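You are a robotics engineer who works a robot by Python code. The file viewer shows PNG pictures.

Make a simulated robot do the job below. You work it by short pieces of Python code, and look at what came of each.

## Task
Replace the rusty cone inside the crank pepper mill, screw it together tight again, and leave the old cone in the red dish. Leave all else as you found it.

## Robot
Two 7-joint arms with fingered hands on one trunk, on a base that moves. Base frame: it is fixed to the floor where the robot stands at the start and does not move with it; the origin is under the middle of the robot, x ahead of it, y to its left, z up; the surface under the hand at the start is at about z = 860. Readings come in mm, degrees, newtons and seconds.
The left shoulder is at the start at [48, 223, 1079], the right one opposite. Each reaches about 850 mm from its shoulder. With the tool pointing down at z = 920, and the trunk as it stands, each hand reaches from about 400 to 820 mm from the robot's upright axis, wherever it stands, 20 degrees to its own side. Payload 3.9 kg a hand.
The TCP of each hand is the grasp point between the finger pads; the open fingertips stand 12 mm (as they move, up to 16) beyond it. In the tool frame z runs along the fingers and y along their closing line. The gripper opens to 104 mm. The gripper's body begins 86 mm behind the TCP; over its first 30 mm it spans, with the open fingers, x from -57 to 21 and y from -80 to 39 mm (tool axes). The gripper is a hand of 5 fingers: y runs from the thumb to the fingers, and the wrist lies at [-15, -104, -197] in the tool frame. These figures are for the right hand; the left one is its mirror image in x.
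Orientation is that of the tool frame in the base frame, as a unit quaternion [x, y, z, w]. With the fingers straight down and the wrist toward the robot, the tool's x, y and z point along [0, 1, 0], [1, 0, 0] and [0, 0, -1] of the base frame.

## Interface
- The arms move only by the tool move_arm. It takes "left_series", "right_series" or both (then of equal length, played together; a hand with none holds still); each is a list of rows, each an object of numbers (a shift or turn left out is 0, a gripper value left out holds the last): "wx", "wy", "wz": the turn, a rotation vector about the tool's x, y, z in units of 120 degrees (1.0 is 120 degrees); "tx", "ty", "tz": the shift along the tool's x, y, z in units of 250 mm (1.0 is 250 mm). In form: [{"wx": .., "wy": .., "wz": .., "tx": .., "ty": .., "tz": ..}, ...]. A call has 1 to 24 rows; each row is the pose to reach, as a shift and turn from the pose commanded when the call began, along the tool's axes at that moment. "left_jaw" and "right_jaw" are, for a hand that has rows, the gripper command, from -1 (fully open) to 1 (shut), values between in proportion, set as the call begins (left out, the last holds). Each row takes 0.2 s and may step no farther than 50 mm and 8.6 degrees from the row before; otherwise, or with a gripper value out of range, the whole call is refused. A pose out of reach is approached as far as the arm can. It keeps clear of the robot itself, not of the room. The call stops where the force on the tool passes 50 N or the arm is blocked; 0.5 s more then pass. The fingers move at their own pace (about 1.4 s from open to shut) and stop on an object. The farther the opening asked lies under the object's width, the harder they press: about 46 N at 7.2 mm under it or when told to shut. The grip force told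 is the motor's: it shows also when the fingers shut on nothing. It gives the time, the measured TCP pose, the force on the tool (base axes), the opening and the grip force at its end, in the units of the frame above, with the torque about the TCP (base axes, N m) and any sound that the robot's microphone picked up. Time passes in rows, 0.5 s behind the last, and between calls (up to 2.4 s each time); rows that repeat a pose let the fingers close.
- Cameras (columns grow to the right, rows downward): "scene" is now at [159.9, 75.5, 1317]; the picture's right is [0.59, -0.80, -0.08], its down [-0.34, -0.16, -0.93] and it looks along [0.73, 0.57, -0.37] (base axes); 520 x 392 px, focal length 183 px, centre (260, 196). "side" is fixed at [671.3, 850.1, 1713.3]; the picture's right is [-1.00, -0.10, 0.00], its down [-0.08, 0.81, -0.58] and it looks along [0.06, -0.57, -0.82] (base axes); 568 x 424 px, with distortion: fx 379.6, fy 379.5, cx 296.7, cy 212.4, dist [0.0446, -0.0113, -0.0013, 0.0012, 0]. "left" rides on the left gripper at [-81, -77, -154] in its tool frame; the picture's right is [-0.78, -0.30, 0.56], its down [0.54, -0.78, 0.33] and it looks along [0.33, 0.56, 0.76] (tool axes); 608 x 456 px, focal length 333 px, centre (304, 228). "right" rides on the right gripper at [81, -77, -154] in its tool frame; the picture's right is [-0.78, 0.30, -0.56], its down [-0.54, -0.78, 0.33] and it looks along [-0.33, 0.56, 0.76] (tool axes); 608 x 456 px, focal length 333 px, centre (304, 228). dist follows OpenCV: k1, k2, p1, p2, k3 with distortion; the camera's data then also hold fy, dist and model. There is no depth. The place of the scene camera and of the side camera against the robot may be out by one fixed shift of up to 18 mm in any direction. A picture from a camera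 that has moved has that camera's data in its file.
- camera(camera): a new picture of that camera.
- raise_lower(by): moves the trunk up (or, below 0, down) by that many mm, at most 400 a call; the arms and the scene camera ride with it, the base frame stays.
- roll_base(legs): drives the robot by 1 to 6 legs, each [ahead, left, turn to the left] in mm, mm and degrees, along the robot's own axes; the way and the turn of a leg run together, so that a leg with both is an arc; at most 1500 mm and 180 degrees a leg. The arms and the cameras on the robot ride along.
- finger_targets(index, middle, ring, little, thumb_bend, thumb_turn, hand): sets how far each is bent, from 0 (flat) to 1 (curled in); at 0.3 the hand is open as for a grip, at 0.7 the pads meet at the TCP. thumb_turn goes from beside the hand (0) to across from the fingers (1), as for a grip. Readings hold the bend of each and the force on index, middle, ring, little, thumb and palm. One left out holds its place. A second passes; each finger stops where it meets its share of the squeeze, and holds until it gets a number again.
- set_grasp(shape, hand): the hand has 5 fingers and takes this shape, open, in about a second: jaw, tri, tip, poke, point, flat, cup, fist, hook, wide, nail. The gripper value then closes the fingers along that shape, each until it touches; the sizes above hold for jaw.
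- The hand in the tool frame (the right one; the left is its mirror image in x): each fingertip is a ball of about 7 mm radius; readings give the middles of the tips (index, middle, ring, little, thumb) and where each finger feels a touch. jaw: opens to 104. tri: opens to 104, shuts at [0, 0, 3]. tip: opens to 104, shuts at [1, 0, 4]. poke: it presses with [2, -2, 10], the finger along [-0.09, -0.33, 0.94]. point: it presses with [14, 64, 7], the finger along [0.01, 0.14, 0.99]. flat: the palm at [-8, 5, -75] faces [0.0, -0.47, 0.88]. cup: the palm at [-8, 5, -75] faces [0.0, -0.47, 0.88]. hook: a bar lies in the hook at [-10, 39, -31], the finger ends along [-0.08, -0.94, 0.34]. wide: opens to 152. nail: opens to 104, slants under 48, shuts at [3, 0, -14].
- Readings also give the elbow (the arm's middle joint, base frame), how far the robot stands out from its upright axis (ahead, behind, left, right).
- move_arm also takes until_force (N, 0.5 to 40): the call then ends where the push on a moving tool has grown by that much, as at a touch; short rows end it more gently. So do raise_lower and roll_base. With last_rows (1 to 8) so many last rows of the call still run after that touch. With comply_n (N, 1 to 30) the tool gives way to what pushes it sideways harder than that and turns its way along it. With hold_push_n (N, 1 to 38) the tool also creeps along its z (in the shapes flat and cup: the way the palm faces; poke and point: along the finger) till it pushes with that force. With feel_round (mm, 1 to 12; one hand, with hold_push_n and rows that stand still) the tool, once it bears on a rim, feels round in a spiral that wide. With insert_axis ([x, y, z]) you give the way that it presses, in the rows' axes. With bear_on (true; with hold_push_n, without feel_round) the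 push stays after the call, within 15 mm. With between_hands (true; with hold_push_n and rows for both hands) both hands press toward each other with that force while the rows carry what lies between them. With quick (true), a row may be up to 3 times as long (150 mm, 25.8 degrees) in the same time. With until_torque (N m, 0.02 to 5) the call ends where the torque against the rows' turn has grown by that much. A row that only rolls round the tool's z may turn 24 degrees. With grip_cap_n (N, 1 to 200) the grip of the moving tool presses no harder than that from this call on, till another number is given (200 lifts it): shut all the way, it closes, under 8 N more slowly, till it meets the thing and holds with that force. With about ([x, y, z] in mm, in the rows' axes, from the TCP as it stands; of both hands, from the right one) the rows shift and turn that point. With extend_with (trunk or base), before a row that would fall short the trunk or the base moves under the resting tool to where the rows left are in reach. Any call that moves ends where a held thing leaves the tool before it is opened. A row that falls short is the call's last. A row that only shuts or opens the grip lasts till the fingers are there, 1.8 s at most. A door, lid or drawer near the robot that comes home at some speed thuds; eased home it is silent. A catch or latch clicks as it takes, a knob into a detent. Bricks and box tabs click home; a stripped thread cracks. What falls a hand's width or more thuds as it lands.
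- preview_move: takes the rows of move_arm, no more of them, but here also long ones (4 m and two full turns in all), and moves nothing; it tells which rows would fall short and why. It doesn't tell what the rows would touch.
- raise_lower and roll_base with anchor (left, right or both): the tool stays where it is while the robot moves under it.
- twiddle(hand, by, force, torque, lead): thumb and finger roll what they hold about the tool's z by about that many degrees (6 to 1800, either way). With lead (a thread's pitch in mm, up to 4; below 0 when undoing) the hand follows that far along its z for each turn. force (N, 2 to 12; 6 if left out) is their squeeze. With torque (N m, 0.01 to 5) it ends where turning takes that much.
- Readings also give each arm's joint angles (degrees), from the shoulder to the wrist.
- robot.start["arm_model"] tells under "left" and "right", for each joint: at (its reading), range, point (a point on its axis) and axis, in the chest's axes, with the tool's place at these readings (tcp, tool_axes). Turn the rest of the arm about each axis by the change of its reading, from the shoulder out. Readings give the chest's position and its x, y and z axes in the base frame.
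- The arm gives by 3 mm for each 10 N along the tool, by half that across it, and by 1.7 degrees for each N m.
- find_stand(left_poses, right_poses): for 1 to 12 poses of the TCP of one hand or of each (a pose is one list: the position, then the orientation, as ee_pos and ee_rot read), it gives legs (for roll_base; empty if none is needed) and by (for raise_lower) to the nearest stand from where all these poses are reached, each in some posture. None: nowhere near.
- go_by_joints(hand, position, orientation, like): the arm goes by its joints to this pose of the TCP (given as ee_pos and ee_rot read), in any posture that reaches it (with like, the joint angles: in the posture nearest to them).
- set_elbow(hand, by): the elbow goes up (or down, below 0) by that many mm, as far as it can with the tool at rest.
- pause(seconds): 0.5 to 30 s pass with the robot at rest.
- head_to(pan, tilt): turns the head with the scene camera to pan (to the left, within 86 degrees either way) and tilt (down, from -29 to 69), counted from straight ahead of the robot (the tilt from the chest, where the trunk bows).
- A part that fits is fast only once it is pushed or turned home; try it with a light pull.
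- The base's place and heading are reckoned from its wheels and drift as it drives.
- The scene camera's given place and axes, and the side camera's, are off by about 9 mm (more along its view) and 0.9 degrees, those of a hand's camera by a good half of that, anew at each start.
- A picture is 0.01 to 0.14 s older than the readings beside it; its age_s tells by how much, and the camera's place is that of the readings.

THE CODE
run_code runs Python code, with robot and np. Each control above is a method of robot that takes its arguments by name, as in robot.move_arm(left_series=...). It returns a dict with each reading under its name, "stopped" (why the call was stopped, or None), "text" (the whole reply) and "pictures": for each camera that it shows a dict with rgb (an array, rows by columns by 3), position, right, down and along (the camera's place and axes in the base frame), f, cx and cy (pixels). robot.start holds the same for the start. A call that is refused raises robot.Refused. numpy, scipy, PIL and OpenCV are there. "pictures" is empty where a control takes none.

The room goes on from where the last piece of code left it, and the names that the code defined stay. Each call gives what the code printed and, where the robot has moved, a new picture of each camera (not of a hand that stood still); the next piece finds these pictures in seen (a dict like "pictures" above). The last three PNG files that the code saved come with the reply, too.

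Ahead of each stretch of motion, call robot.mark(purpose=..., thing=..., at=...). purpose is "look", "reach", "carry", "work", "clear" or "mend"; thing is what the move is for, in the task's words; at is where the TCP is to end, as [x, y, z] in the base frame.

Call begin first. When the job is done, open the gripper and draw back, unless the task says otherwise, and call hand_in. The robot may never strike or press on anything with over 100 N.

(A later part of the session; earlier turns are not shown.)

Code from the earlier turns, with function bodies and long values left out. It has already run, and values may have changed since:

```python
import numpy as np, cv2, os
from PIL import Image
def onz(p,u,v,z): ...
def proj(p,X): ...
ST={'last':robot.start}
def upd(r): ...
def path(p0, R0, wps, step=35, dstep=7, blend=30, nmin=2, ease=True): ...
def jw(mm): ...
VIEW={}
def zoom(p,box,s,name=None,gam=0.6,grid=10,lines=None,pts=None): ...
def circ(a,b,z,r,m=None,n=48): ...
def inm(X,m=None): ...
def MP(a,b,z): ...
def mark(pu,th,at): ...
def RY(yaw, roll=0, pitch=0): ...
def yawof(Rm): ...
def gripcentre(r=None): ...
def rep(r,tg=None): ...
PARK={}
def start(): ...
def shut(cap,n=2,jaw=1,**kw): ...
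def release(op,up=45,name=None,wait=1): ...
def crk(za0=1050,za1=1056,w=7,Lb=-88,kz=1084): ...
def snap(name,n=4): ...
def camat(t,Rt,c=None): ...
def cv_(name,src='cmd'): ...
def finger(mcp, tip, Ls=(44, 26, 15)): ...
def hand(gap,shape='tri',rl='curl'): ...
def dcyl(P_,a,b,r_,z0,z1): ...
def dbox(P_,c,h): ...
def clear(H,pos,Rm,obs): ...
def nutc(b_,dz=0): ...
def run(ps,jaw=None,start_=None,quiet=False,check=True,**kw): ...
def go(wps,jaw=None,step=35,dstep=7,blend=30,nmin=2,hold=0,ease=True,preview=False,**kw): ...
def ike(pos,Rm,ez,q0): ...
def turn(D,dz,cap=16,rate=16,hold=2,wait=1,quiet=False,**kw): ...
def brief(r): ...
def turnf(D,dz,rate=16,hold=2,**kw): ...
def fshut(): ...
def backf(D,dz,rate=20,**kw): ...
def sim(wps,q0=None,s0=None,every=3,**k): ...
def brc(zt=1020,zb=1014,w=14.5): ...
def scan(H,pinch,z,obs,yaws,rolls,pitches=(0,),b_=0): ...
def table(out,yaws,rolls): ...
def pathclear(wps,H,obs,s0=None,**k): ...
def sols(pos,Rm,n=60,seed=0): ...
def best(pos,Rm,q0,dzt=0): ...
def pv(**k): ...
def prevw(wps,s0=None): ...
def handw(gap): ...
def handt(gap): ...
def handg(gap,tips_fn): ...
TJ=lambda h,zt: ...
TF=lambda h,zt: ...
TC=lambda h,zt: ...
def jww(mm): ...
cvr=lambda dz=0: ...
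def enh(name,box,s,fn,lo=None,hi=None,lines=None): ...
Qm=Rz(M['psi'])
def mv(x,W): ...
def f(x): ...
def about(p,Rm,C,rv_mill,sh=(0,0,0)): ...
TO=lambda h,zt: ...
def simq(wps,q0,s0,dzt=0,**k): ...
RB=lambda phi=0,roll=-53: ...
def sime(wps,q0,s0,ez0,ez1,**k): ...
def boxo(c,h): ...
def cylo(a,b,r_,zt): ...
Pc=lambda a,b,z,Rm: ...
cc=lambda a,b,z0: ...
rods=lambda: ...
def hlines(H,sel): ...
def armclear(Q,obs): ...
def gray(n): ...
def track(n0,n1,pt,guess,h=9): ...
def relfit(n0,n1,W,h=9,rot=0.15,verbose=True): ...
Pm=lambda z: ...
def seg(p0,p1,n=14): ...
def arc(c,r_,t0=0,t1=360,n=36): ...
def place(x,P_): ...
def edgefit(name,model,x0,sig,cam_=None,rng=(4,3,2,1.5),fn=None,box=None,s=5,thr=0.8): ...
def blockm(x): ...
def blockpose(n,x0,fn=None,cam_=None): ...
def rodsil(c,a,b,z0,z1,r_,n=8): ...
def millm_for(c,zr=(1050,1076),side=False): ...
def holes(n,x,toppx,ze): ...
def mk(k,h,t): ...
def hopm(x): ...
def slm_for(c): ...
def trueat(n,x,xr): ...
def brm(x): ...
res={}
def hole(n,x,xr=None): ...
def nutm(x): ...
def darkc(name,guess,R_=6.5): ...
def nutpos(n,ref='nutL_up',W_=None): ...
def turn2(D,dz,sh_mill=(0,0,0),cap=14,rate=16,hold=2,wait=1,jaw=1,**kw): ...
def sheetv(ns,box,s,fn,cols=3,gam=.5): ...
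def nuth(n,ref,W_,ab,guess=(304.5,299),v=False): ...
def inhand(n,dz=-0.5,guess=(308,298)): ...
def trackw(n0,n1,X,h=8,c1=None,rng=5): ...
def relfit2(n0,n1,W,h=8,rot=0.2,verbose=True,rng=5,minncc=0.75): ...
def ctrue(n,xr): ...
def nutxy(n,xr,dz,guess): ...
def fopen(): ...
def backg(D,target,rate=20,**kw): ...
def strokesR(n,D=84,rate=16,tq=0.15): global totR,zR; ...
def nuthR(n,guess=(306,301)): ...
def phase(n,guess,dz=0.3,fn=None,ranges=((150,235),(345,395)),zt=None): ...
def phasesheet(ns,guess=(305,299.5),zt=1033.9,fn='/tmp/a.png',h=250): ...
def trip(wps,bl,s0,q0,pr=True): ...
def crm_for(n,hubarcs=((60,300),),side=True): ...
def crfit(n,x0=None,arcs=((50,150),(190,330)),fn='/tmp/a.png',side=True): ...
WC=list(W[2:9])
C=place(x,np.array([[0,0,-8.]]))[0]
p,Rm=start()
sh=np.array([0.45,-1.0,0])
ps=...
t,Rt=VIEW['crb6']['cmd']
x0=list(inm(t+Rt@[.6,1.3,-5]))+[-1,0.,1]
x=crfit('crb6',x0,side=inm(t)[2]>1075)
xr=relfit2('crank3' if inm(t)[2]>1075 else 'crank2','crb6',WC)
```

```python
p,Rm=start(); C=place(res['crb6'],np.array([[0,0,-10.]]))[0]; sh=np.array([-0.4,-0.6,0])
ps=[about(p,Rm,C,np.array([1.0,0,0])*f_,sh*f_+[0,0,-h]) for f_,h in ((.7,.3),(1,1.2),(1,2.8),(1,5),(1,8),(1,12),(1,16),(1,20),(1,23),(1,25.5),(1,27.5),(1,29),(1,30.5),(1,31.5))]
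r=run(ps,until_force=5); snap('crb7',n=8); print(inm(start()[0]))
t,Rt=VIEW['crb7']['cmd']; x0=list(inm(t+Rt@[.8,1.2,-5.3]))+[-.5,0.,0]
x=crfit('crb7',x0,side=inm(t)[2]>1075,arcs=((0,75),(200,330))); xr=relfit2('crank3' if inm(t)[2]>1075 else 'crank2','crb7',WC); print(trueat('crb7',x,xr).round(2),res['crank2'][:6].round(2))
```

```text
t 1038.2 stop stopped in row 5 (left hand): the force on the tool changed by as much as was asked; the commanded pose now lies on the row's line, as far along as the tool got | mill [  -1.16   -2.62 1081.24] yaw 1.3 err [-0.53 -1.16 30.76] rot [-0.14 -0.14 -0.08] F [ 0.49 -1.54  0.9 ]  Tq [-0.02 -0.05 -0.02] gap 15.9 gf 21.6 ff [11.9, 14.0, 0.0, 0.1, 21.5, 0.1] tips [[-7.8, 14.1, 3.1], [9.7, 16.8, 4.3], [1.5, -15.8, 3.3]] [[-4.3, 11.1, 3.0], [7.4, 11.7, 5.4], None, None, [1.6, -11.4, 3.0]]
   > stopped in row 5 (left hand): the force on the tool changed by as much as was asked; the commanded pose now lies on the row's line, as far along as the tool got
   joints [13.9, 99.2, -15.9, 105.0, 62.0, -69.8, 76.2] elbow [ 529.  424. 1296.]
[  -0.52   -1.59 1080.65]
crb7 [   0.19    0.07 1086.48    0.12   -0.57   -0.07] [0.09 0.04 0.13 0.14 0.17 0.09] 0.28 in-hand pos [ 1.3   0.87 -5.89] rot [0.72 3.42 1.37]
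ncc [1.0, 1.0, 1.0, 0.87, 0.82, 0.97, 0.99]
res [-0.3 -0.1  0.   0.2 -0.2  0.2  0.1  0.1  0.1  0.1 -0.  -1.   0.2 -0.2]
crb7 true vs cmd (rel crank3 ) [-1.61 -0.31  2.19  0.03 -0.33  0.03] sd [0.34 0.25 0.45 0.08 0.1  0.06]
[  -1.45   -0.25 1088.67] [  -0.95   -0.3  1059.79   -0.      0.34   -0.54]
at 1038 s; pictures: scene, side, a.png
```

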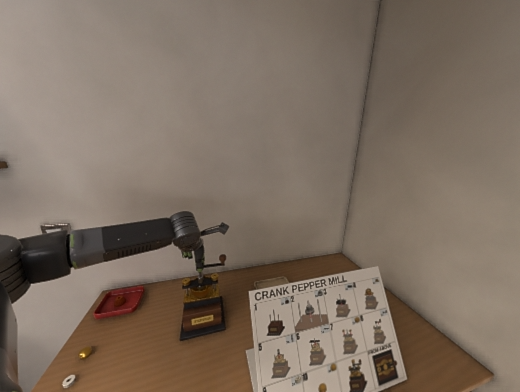

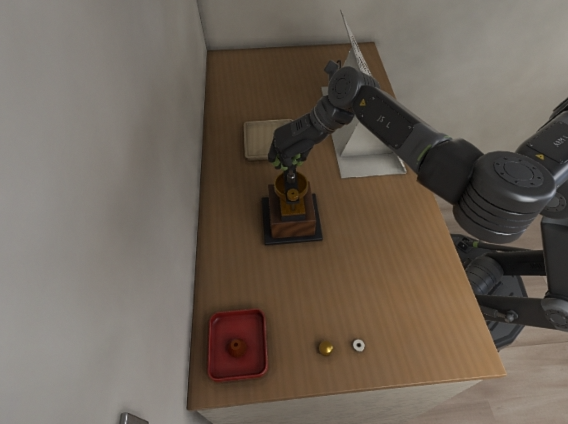

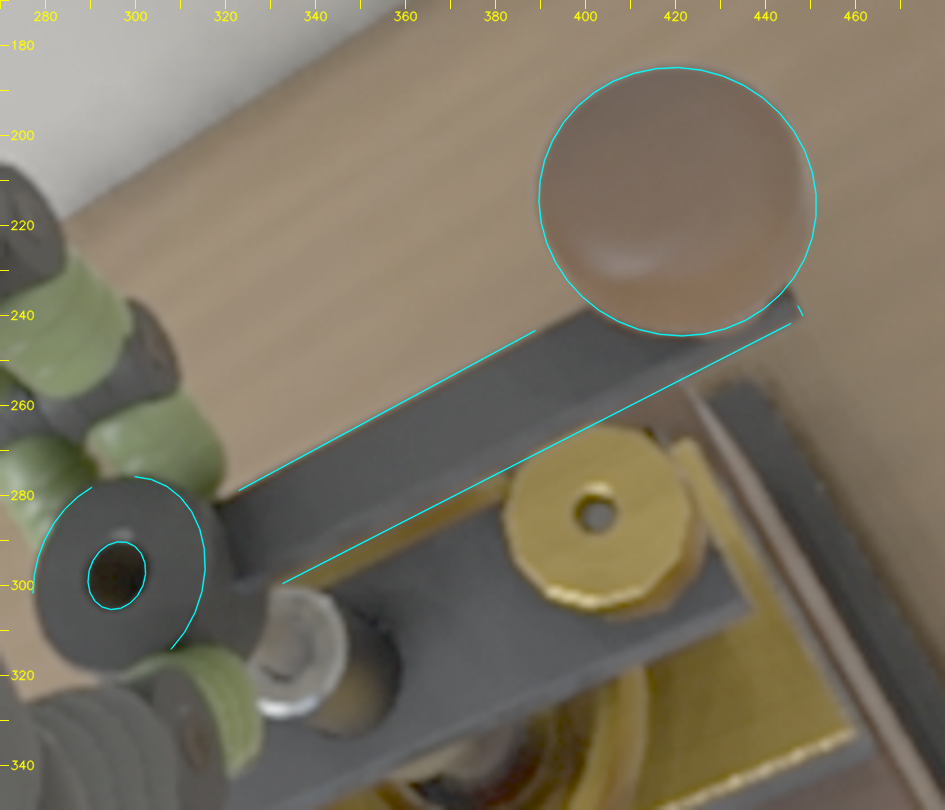

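```python
p,Rm=start(); ax=(Rm.T@np.array([0,0,-1.])).tolist()
r=upd(robot.move_arm(left_series=[dict(tx=0.0)]*3,hold_push_n=5,feel_round=2,insert_axis=ax)); rep(r)
snap('crb8',n=8); print(inm(start()[0]))
t,Rt=VIEW['crb8']['cmd']; x0=list(inm(t+Rt@[.8,1.2,-5.8]))+[-.5,0.,0]
x=crfit('crb8',x0,side=inm(t)[2]>1075,arcs=((0,75),(200,330))); xr=relfit2('crank3' if inm(t)[2]>1075 else 'crank2','crb8',WC); print(trueat('crb8',x,xr).round(2),res['crank2'][:6].round(2))
```

```text
t 1047.9 stop stopped in row 3 (left hand): it sank and bears again, or is held from two sides; the commanded pose is now the measured one | mill [   0.11   -2.13 1052.92] yaw 1.3 F [-0.45  1.22  1.3 ] Fm [-0.35  0.04  1.08] Tq [ 0.    0.   -0.03] gap 16.0 gf 22.6 ff [12.5, 13.1, 0.0, 0.1, 21.9, 0.1] tips [[-7.8, 14.1, 3.1], [10.5, 15.4, 4.5], [1.5, -15.8, 3.3]] [[-5.5, 11.2, 3.6], [7.0, 12.2, 3.8], None, None, [1.4, -11.7, 3.4]]
   > the left tool went since the first touch: [0.5, -0.2, -28.7]
   > stopped in row 3 (left hand): it sank and bears again, or is held from two sides; the commanded pose is now the measured one
[   0.28   -1.91 1052.15]
crb8 [   1.31   -0.28 1058.03   -0.37    0.81    0.11] [0.15 0.04 0.23 0.16 0.2  0.12] 0.21 in-hand pos [ 1.27  1.16 -5.95] rot [1.76 2.92 1.2 ]
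ncc [0.99, 1.0, 0.87, 0.93, 0.75, 0.96, 1.0]
res [-0.6  0.3  0.1 -0.  -1.9  7.1  0.   0.   0.5 -0.5  0.1 -0.2]
crb8 true vs cmd (rel crank2 ) [-2.23 -0.35  2.82  0.27 -0.1   0.14] sd [0.28 0.27 0.45 0.09 0.1  0.05]
[  -0.93   -0.65 1060.86] [  -0.95   -0.3  1059.79   -0.      0.34   -0.54]
at 1048 s; pictures: scene, left, side, a.png
```

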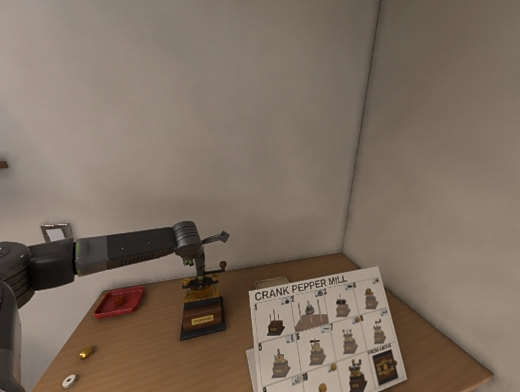

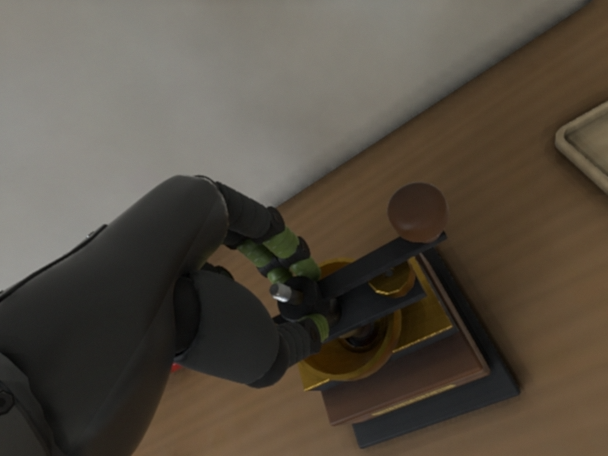

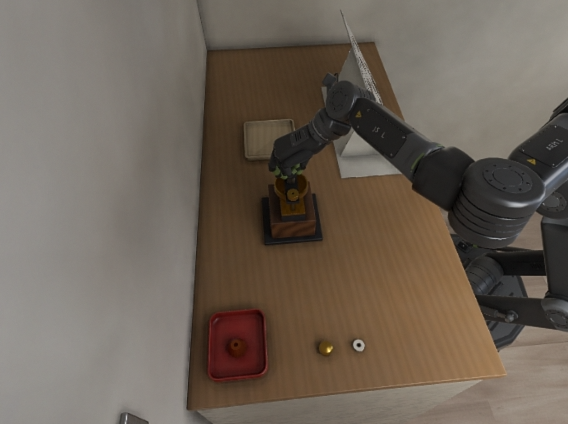

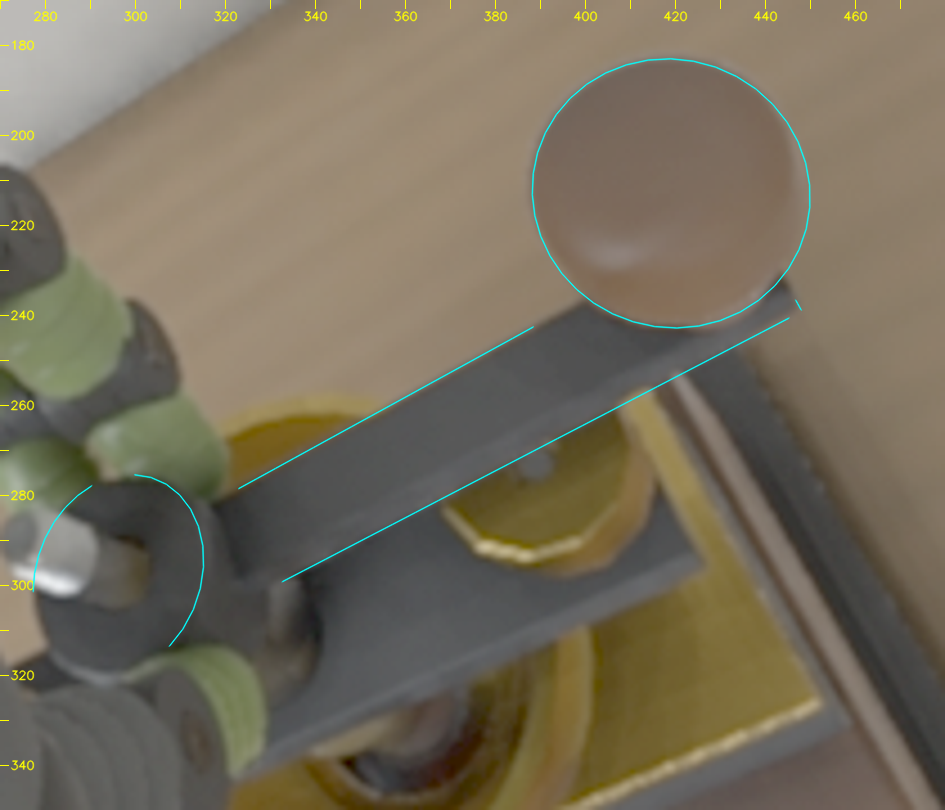

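```python
for n,g in [('crb1',(362,181)),('crank_parked',(369,193)),('wash_parked',(341,311)),('wash_down',(304,299))]:
    u=darkc(n,g,R_=7); print(n,u.round(1),inm(onz(cv_(n),*u,871)).round(1))
print(inm(PARK['washer'][0]) if 'washer' in PARK else PARK.keys())
p,Rm=start(); pw=MP(-112,345,871.7)
w1=[(MP(0.5,-1,1085),RY(1,1.5)),(MP(-2,4,1108),RY(3)),(MP(-25,110,1100),RY(12)),(MP(-85,290,1000),RY(25)),(pw+[0,0,70],RY(25)),(pw+[0,0,24],RY(25))]
bl=[10,14,50,60,25]
_=pathclear(w1,hand(38),['rod','bowl','box','capP','table','sheet','dish'],blend=bl)
Q_=trip(w1,bl,start(),ST['last']['left_joint angles'],pr=False); print(Q_[-1,:11].round(0))
ims=[zoom(VIEW[n],(250,240,380,360),4.5,None,gam=.5).copy() for n in ['wash1','wash2','wash3','wash4','wash_down','wash_parked']]
Image.fromarray(np.vstack([np.hstack(ims[:3]),np.hstack(ims[3:])])).save('/tmp/a.png')
```

```text
crb1 [362.4 181.3] [-111.8  342.9  871. ]
crank_parked [369.8 192.5] [-112.3  346.1  871. ]
wash_parked [341.2 311.4] [-112.6  342.9  871. ]
wash_down [303.8 298.8] [-110.9  345.4  871. ]
[-112.02  345.06  871.7 ]
min clear ((14.9, 'rod', 'thumb'), array([   0.,   -1., 1070.]))
j2 max 130.0 j6 range -83.0 -32.0 err 0.0 17
[  61.  125. -114.  108.   30.  -33.  109.    0.  392.  527. 1327.]
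at 1048 s; pictures: scene, side, a.png
```

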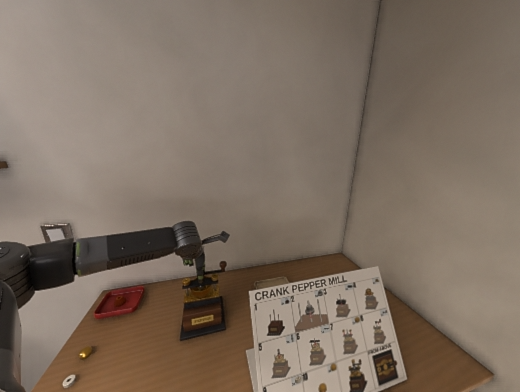

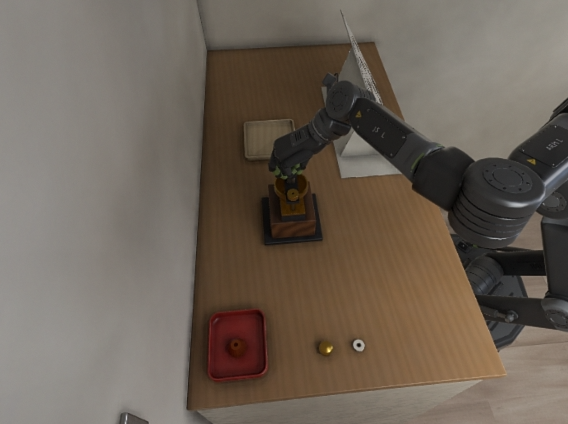

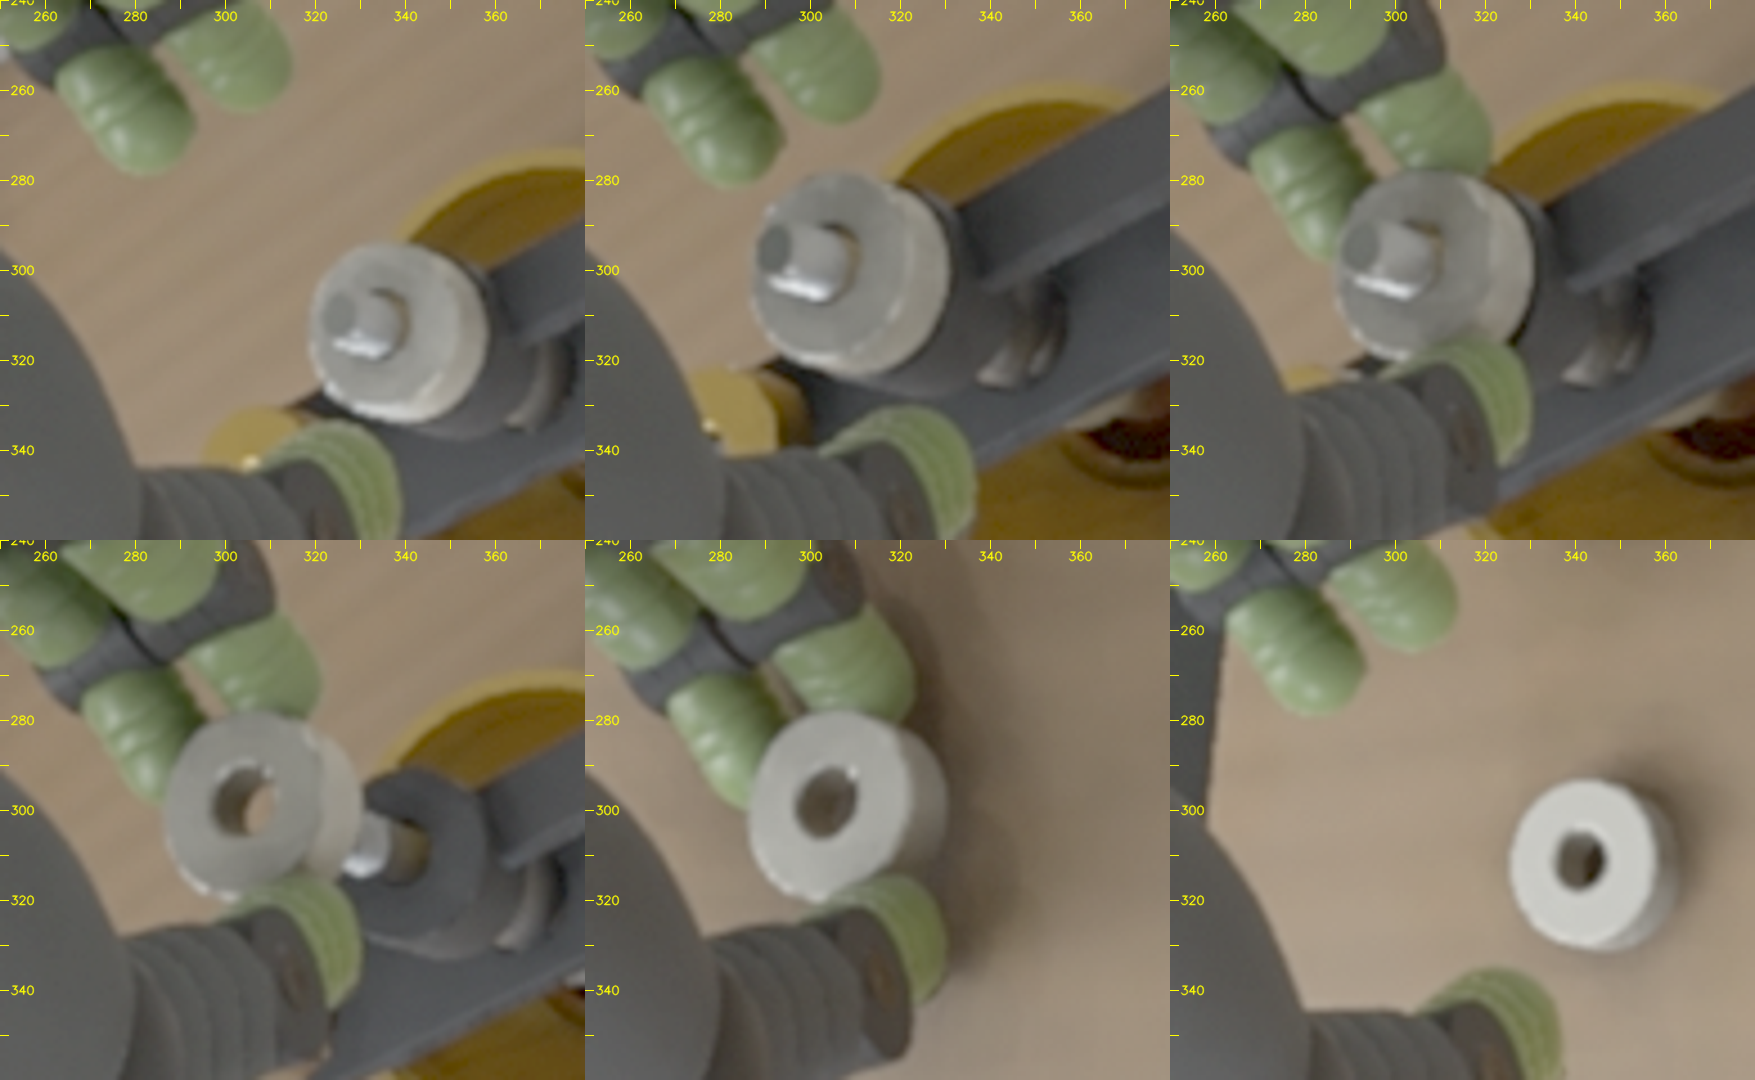

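```python
p,Rm=start(); pw=MP(-112,344.6,872.2)
w1=[(MP(0.5,-1,1085),RY(1,1.5)),(MP(-2,4,1108),RY(3)),(MP(-25,110,1100),RY(12)),(MP(-85,290,1000),RY(25)),(pw+[0,0,70],RY(25)),(pw+[0,0,22],RY(25))]
p0=p+Qm@[0.5,0.8,1]
allp=[(p,Rm),(p0,Rm)]+path(p0,Rm,w1,blend=bl,step=35); print(len(allp))
k=6; print(inm(allp[k-1][0]))
mark('clear','crank',allp[k-1][0])
r=run(allp[:k],jaw=jw(38)); snap('crb9')
mark('reach','washer',pw)
r=run(allp[k:]+[allp[-1]],jaw=jw(38),grip_cap_n=10); snap('wb1')
zoom(VIEW['crb9'],(280,200,560,456),3.5,'/tmp/b.png',gam=.5)
c=cv_('wb1'); u=darkc('wb1',np.ravel(proj(c,MP(-112,344.6,871)[None])),R_=8); print(u,inm(onz(c,*u,871)))
zoom(VIEW['wb1'],(250,230,400,370),6,'/tmp/a.png',gam=.5,lines=[proj(c,circ(-112,344.6,871,12.3)),proj(c,circ(-112,344.6,871,4.3))]);
```

```text
19
[ -13.93   59.   1103.85]
t 1050.6 stop None | mill [ -14.27   57.32 1105.36] yaw 7.4 err [-0.33 -1.68  1.52] rot [ 0.01 -0.01 -0.26] F [ 0.27 -0.16  0.9 ]  Tq [0.03 0.   0.04] gap 38.5 gf 0.1 ff [0.0, 0.1, 0.0, 0.0, 0.1, 0.0] tips [[-9.3, 26.0, 3.9], [8.8, 26.5, 3.5], [0.0, -27.2, 3.1]] 
   joints [26.2, 109.4, -30.3, 107.7, 69.3, -70.6, 77.2] elbow [ 495.  447. 1342.]
t 1054.2 stop None | mill [-111.61  344.89  895.33] yaw 24.8 err [0.39 0.29 1.13] rot [ 0.06  0.   -0.16] F [ 0.21  0.98 -0.1 ]  Tq [-0.04 -0.    0.03] gap 38.5 gf 0.1 ff [0.0, 0.2, 0.0, 0.1, 0.0, 0.1] tips [[-9.3, 26.0, 3.9], [8.8, 26.5, 3.5], [0.0, -27.2, 3.1]] 
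   joints [59.7, 125.8, -112.9, 108.9, 30.6, -33.6, 108.7] elbow [ 392.  528. 1326.]
[325.39 306.81] [-112.05  344.07  871.  ]
at 1054 s; pictures: scene, left, side, b.png, a.png
```

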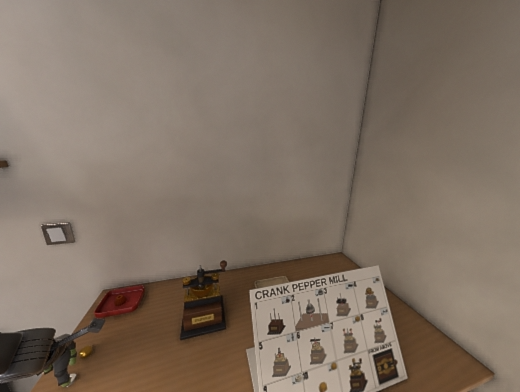

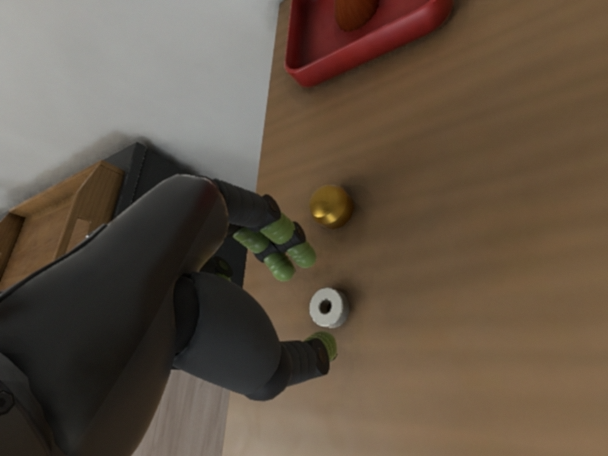

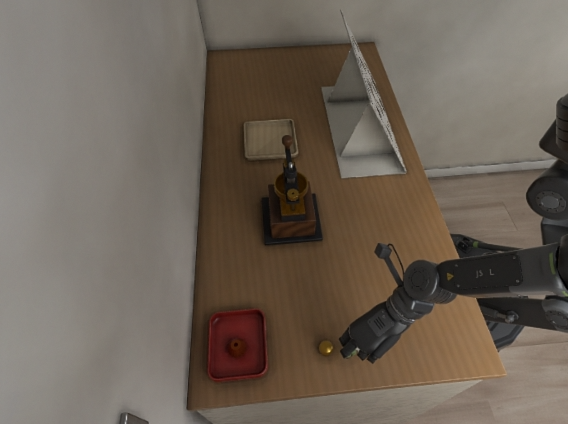

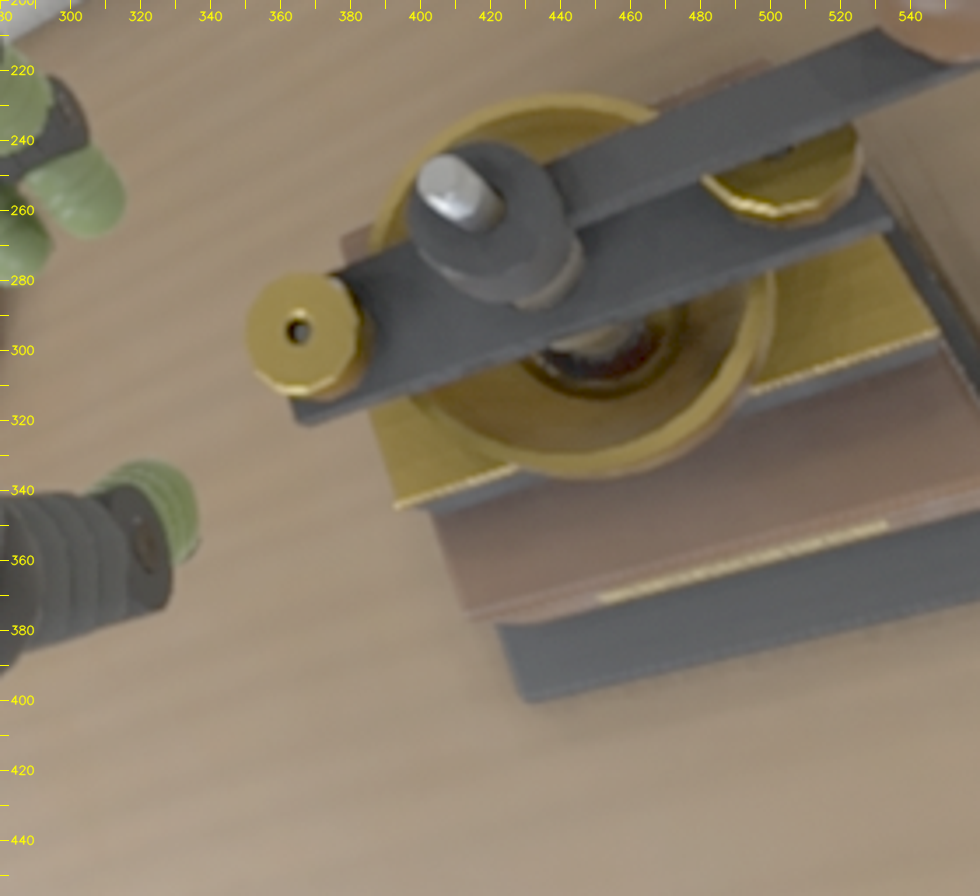

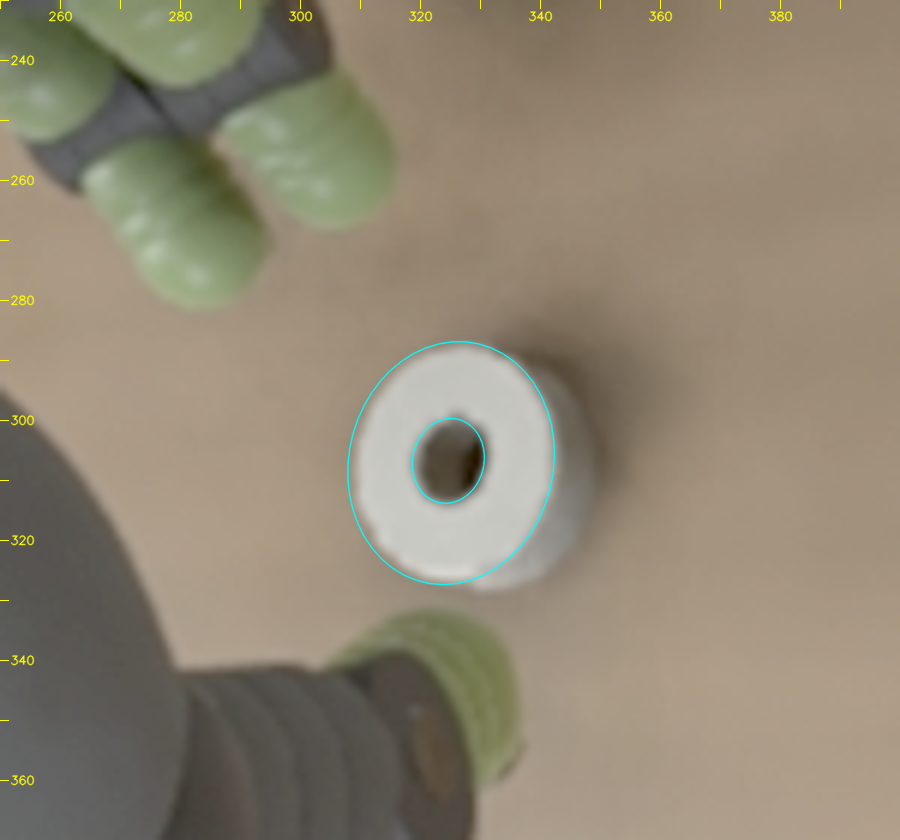

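```python
r=go([(MP(-112,344.4,872.2),RY(25))],step=8,hold=1,until_force=3)
r=shut(10,n=4); snap('wb2',n=8); print(gripcentre())
def wm(x):
    ro,rh,h=x[6:9]
    return [arc((0,0,0),rh,n=24),arc((0,0,0),ro,n=40)]
ims=[zoom(VIEW[n],(260,250,360,350),7,None,gam=.5) for n in ['wash_down','wb2']]
Image.fromarray(np.hstack(ims)).save('/tmp/a.png')
```

```text
t 1055.6 stop None | mill [-111.41  343.7   872.45] yaw 24.9 err [ 0.59 -0.7   0.25] rot [ 0.   -0.03 -0.15] F [-0.22 -0.57  0.3 ]  Tq [-0.02 -0.03 -0.01] gap 38.5 gf 0.0 ff [0.0, 0.0, 0.0, 0.1, 0.0, 0.0] tips [[-9.3, 26.0, 3.9], [8.8, 26.5, 3.5], [0.0, -27.2, 3.1]] 
   joints [63.8, 123.4, -117.9, 106.8, 26.6, -33.9, 111.7] elbow [ 401.  529. 1308.]
t 1057.6 stop None | mill [-111.45  343.57  872.91] yaw 24.8 F [0.57 0.29 0.3 ] Fm [-0.05 -0.14  0.25] Tq [-0.04  0.01  0.01] gap 15.2 gf 7.9 ff [3.0, 5.1, 0.0, 0.0, 7.5, 0.0] tips [[-9.0, 15.4, 4.3], [7.9, 13.2, 3.7], [-1.2, -16.2, 3.4]] [[-6.1, 9.9, 3.4], [4.9, 8.5, 4.2], None, None, [-1.4, -11.8, 3.0]]
(array([-2.38,  0.27]), np.float64(16.514290428241317))
at 1058 s; pictures: scene, left, side, a.png
```

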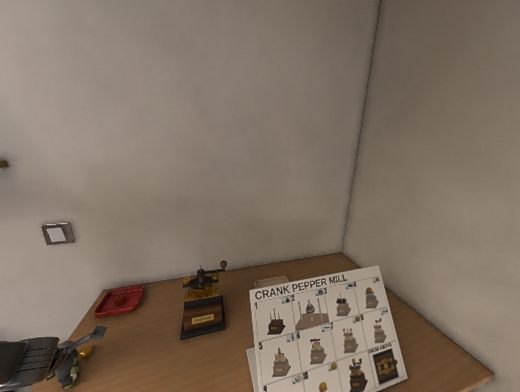

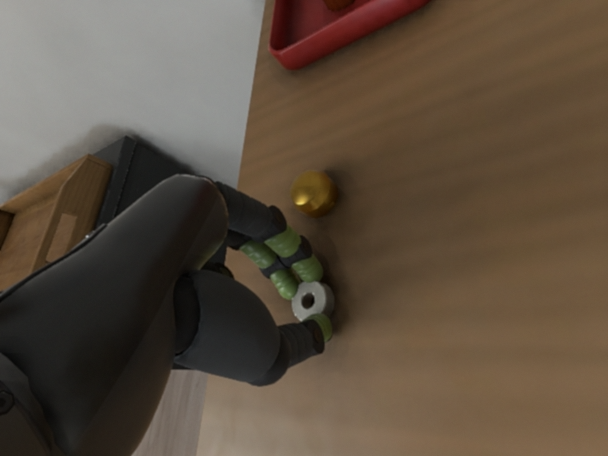

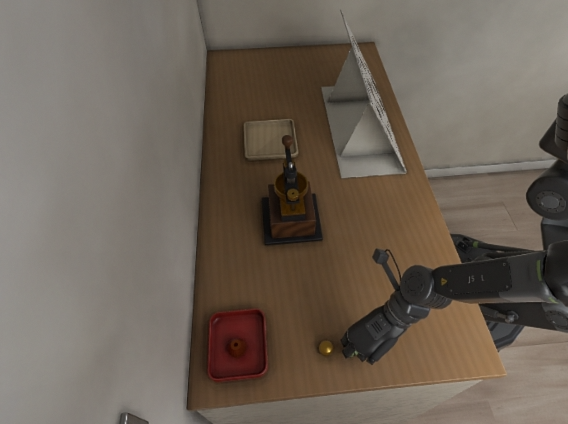

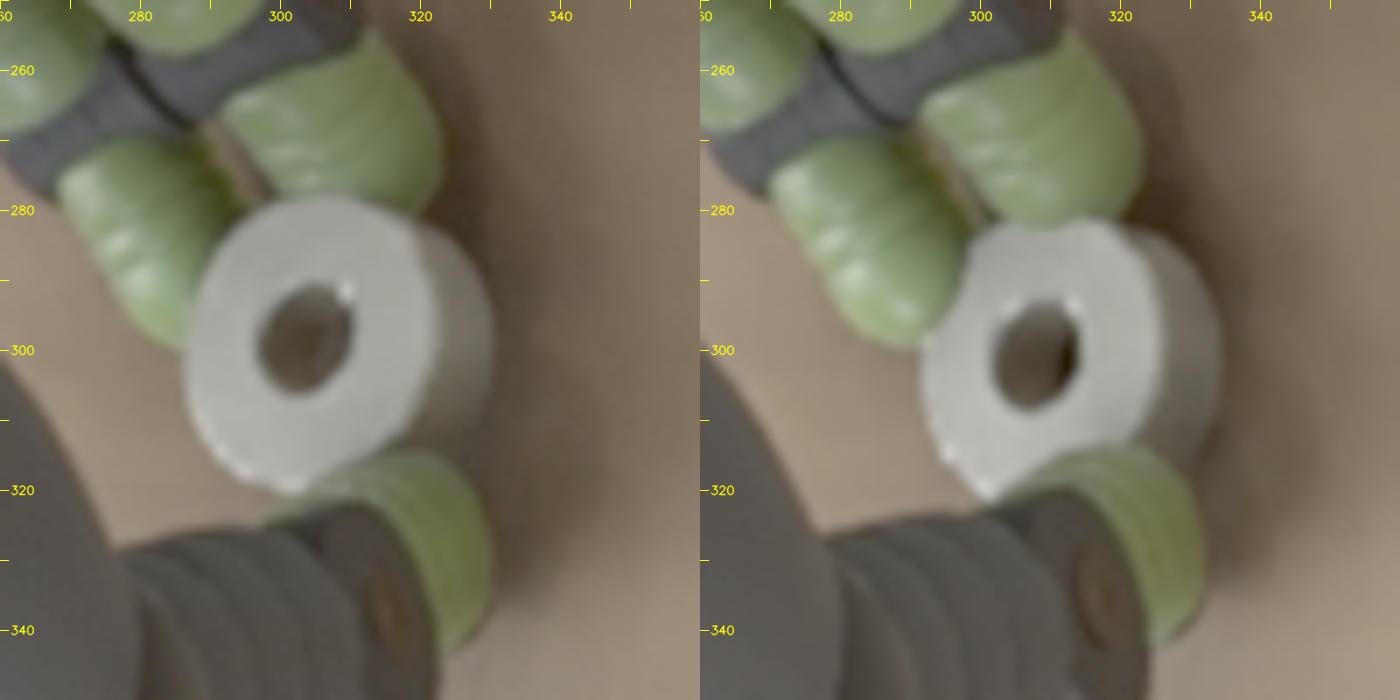

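```python
def wfit(n,x0=None,g=None,fn='/tmp/a.png',sg=None):
    t,Rt=VIEW[n]['cmd']; x0=x0 if x0 is not None else list(inm(t+Rt@[-.5,-.5,2.5]))+[0,0,0]
    ya=yawof(Rt)
    m=lambda x:[arc((0,0,0),x[7],n=24),arc((0,0,0),x[6],ya+80,ya+150,10),arc((0,0,0),x[6],ya-130,ya-40,12),arc((0,0,-x[8]),x[6],ya-135,ya-70,10)]
    x,sd,rms=edgefit(n,m,list(x0)+list(g or [11.5,4.2,9.7]),(sg or [2,2,.5,1,1,.01,.4,.3,.7]),rng=(3,2,1.5),fn=fn,box=(270,260,370,345),s=8)
    print(n,x.round(2),sd.round(2),round(rms,2),'in-hand',(Rt.T@(place(x,np.zeros((1,3)))[0]-t)).round(2)); res[n]=x; return x
x=wfit('wb2',fn='/tmp/b.png'); gW=list(x[6:]); t,Rt=VIEW['wb2']['cmd']; offW=Rt.T@(place(x,np.zeros((1,3)))[0]-t)
p,Rm=start(); tg=MP(-0.3,0,1099.5)-RY(0)@(offW*[1,1,0])
wb=[(p+[0,0,50],Rm),(MP(-75,270,1015),RY(25)),(MP(-15,80,1118),RY(8)),(tg+[0,0,19],RY(0)),(tg,RY(0))]
bl=[25,60,30,12]
_=pathclear(wb,np.vstack([hand(16),[[0,0,4,13,4]]]),['rod','bowl','box','capP','sheet','dish'],blend=bl)
Q3=trip(wb,bl,start(),ST['last']['left_joint angles'],pr=False)
mark('carry','washer',MP(0,0,1071.7))
r=go(wb,blend=bl,step=33,hold=2); snap('wb3',n=8)
x=wfit('wb3',g=gW,sg=[2,2,.5,2,2,.01,.01,.01,.01]); xr=relfit2('crank3','wb3',WC); print(trueat('wb3',x,xr).round(2))
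```

```text
wb2 [-111.99  343.26  870.21   -2.22   -0.12   -0.     11.95    4.27    9.09] [0.11 0.33 0.49 0.79 0.79 0.01 0.08 0.05 0.23] 0.19 in-hand [-1.01 -0.51  2.49]
min clear ((3.0, 'rod', 'thumb'), array([   0.,    1., 1100.]))
j2 max 129.0 j6 range -86.0 -33.0 err 0.0 16
t 1062.5 stop None | mill [  -0.48   -0.13 1098.27] yaw -0.0 err [-0.68 -1.14 -1.23] rot [ 0.04  0.   -0.01] F [ 0.57 -0.22  0.  ] Fm [ 0.04  0.17 -0.25] Tq [ 0.03 -0.03  0.01] gap 15.4 gf 10.2 ff [3.8, 6.3, 0.0, 0.1, 8.9, 0.1] tips [[-9.0, 13.6, 3.9], [8.7, 13.1, 4.4], [-1.2, -16.2, 3.4]] [[-6.1, 10.3, 4.5], [6.0, 9.4, 3.2], None, None, [-0.7, -12.3, 4.4]]
   joints [20.5, 89.6, -11.5, 102.9, 57.7, -83.3, 66.0] elbow [ 539.  417. 1249.]
wb3 [  -1.55   -1.21 1099.25   -5.9    -0.2     0.     11.95    4.27    9.09] [0.28 0.3  0.62 0.66 1.2  0.01 0.01 0.01 0.01] 0.29 in-hand [-2.21 -1.85  0.46]
ncc [1.0, 1.0, 0.88, 0.9, 0.69, 0.99, 0.99]
res [ -0.1  -0.   -0.    0.1  14.9 -13.1   0.    0.5  -0.   -0.2  -0.1   0. ]
wb3 true vs cmd (rel crank3 ) [-1.34  0.14 -1.87 -0.01 -0.18  0.04] sd [0.47 0.35 0.49 0.09 0.12 0.05]
[  -2.9    -1.08 1097.37]
at 1062 s; pictures: scene, left, side, b.png, a.png
```

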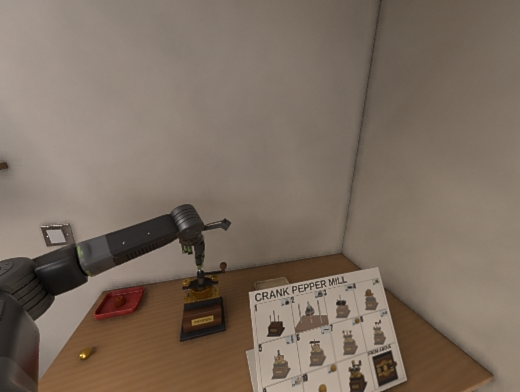

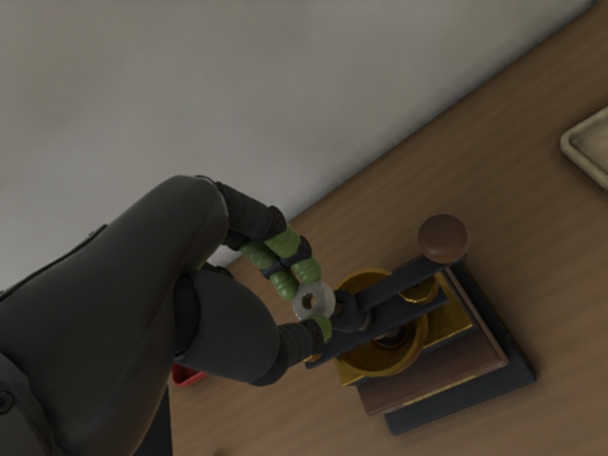

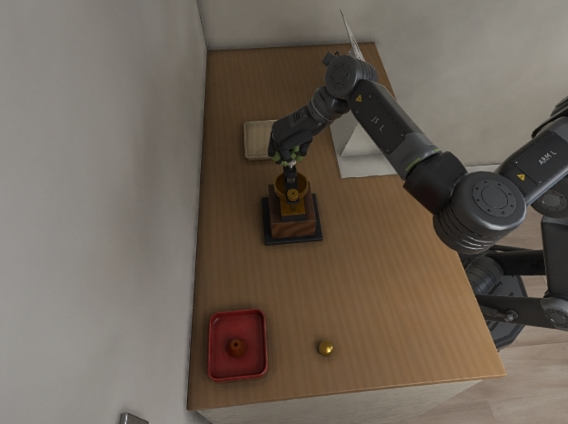

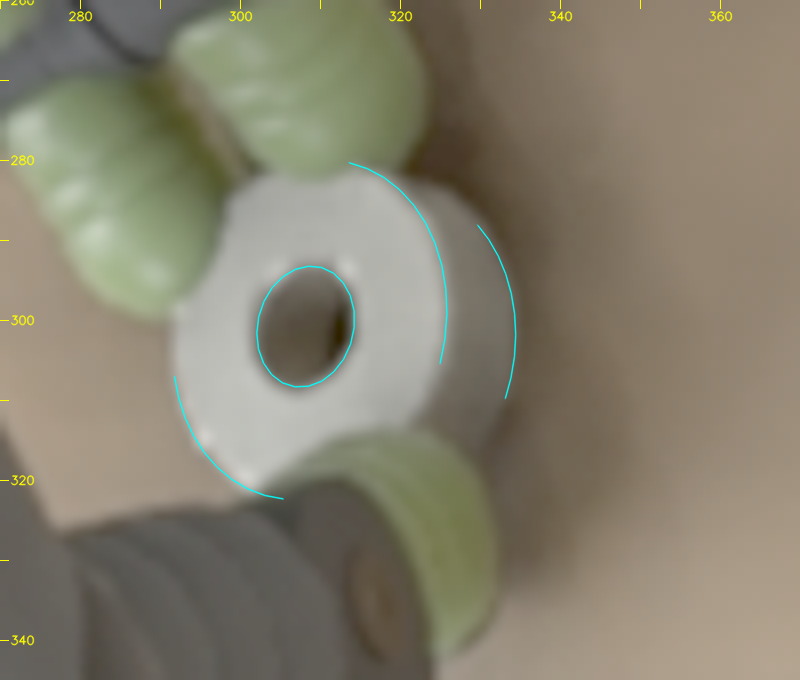

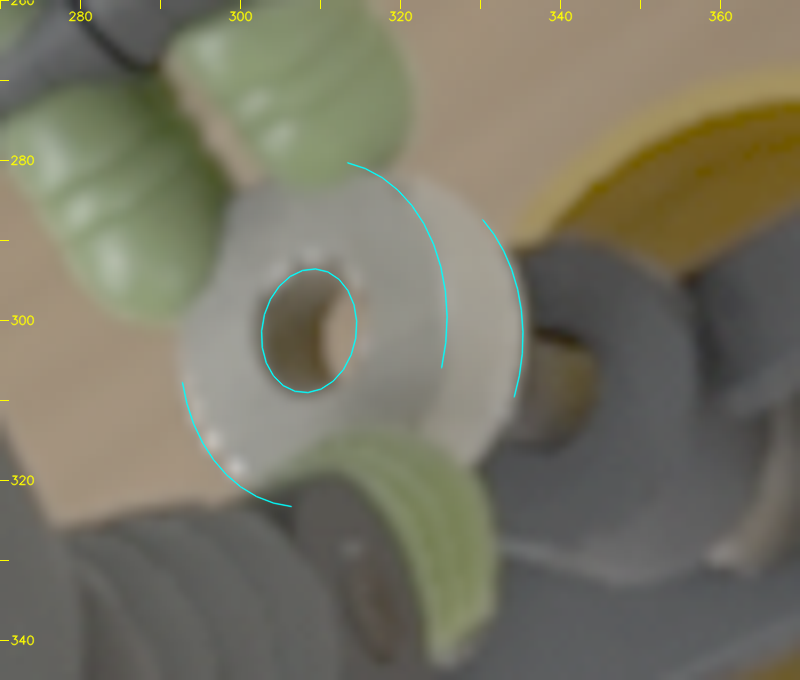

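```python
def wfit2(n,dz=2.5):
    t,Rt=VIEW[n]['cmd']; return wfit(n,list(inm(t+Rt@[-1,-.8,dz]))+[0,0,0],gW,[2,2,.02,.3,.3,.01,.01,.01,.01],fn=None)
xw=wfit2('wb3')
hm=lambda x:[arc((0,0,0),4.2,-160,-20,12),arc((0,0,0),12.5,-170,20,24),arc((0,0,-17),12.5,-190,-100,10)]
for z0 in (1060.5,1061.5):
    xh,sd,rms=edgefit('wb3',hm,[0.7,0,z0,0,0,0],[2,2,.02,.1,.1,.01],rng=(3,2,1.5),fn='/tmp/a.png',box=(290,270,390,345),s=8); print(xh.round(2),rms,'need',(xh[:2]-xw[:2]).round(2))
```

```text
Traceback (most recent call last):
  File "code259", line 3, in <module>
    xw=wfit2('wb3')
  File "code259", line 2, in wfit2
    t,Rt=VIEW[n]['cmd']; return wfit(n,list(inm(t+Rt@[-1,-.8,dz]))+[0,0,0],gW,[2,2,.02,.3,.3,.01,.01,.01,.01],fn=None)
                                ~~~~^^^^^^^^^^^^^^^^^^^^^^^^^^^^^^^^^^^^^^^^^^^^^^^^^^^^^^^^^^^^^^^^^^^^^^^^^^^^^^^^^^
TypeError: wfit() got multiple values for argument 'fn'
at 1062 s; pictures: none, as the robot has not moved
```

```python
def wfit2(n,dz=2.5):
    t,Rt=VIEW[n]['cmd']; return wfit(n,list(inm(t+Rt@[-1,-.8,dz]))+[0,0,0],gW,fn=None,sg=[2,2,.02,.3,.3,.01,.01,.01,.01])
xw=wfit2('wb3')
hm=lambda x:[arc((0,0,0),4.2,-160,-20,12),arc((0,0,0),12.5,-170,20,24),arc((0,0,-17),12.5,-190,-100,10)]
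for z0 in (1060.5,1061.5):
    xh,sd,rms=edgefit('wb3',hm,[0.7,0,z0,0,0,0],[2,2,.02,.1,.1,.01],rng=(3,2,1.5),fn='/tmp/a.png',box=(290,270,390,345),s=8); print(xh.round(2),rms,'need',(xh[:2]-xw[:2]).round(2))
```

```text
wb3 [  -0.65   -0.25 1097.2    -3.84   -0.06    0.     11.96    4.27    9.09] [0.06 0.05 0.02 0.65 0.3  0.01 0.01 0.01 0.01] 0.39 in-hand [-1.25 -0.94  2.5 ]
[   0.62   -0.63 1060.5     0.07   -0.05    0.  ] 0.26922564501492074 need [ 1.26 -0.39]
[   0.2    -1.   1061.5     0.07   -0.03    0.  ] 0.24232768681740754 need [ 0.84 -0.75]
at 1062 s; pictures: a.png
```

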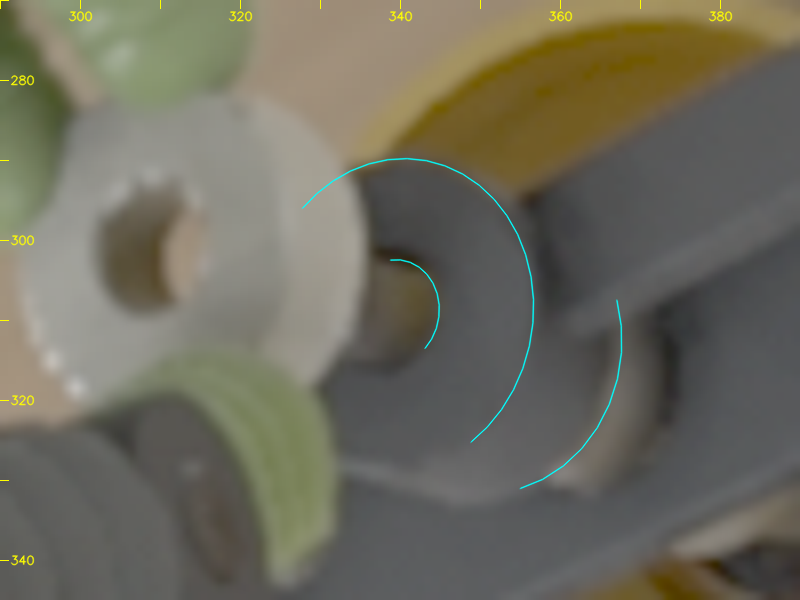

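```python
p,Rm=start(); print(inm(p)); sh=np.array([1.1,-0.2,0])
ps=[(p+Qm@(sh*.8+[0,0,-1.5]),Rm)]+[(p+Qm@(sh+[0,0,-h]),Rm) for h in (3.5,5.5,7,8.5,10.5,13,15,16.5,18,20,22.5,25,27,28.5,29.5)]
r=run(ps,until_force=3); snap('wb4',n=8); print(inm(start()[0]))
xw=wfit2('wb4'); xr=relfit2('crank3','wb4',WC); print(trueat('wb4',xw,xr).round(2))
ims=[zoom(VIEW[n],(260,250,380,350),6,None,gam=.5) for n in ['wash3','wb4']]
Image.fromarray(np.hstack(ims)).save('/tmp/a.png')
```

```text
[   0.3    1.  1099.7]
t 1064.2 stop stopped in row 6 (left hand): the force on the tool changed by as much as was asked; the commanded pose now lies on the row's line, as far along as the tool got | mill [   1.22    0.85 1091.21] yaw -0.0 err [-0.18  0.05 21.01] rot [-0.04 -0.   -0.01] F [-0.88  0.19  1.6 ]  Tq [-0.04  0.02  0.04] gap 14.9 gf 10.0 ff [3.3, 6.4, 0.0, 0.0, 9.8, 0.0] tips [[-8.9, 14.5, 4.3], [8.7, 13.1, 4.4], [-0.3, -18.1, 3.5]] [[-6.2, 9.3, 3.8], [7.7, 9.2, 3.8], None, None, [0.2, -12.0, 3.0]]
   > stopped in row 6 (left hand): the force on the tool changed by as much as was asked; the commanded pose now lies on the row's line, as far along as the tool got
   joints [19.8, 89.7, -11.9, 102.6, 57.7, -82.2, 66.3] elbow [ 540.  416. 1253.]
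[   1.38    0.82 1092.7 ]
wb4 [   0.79    0.55 1090.2    -2.67    0.13    0.     11.96    4.27    9.09] [0.06 0.06 0.02 0.62 0.33 0.01 0.01 0.01 0.01] 0.33 in-hand [-0.27 -0.59  2.5 ]
ncc [1.0, 1.0, 0.93, 0.9, 0.72, 0.99, 0.99]
res [-0.5  0.2  0.1  0.1 23.5 -9.6  0.   0.3 -0.  -0.3 -0.1 -0. ]
wb4 true vs cmd (rel crank3 ) [-1.13  0.59 -0.27 -0.06 -0.16  0.04] sd [0.45 0.34 0.49 0.09 0.13 0.05]
[  -0.33    1.14 1089.93]
at 1064 s; pictures: scene, left, side, a.png
```

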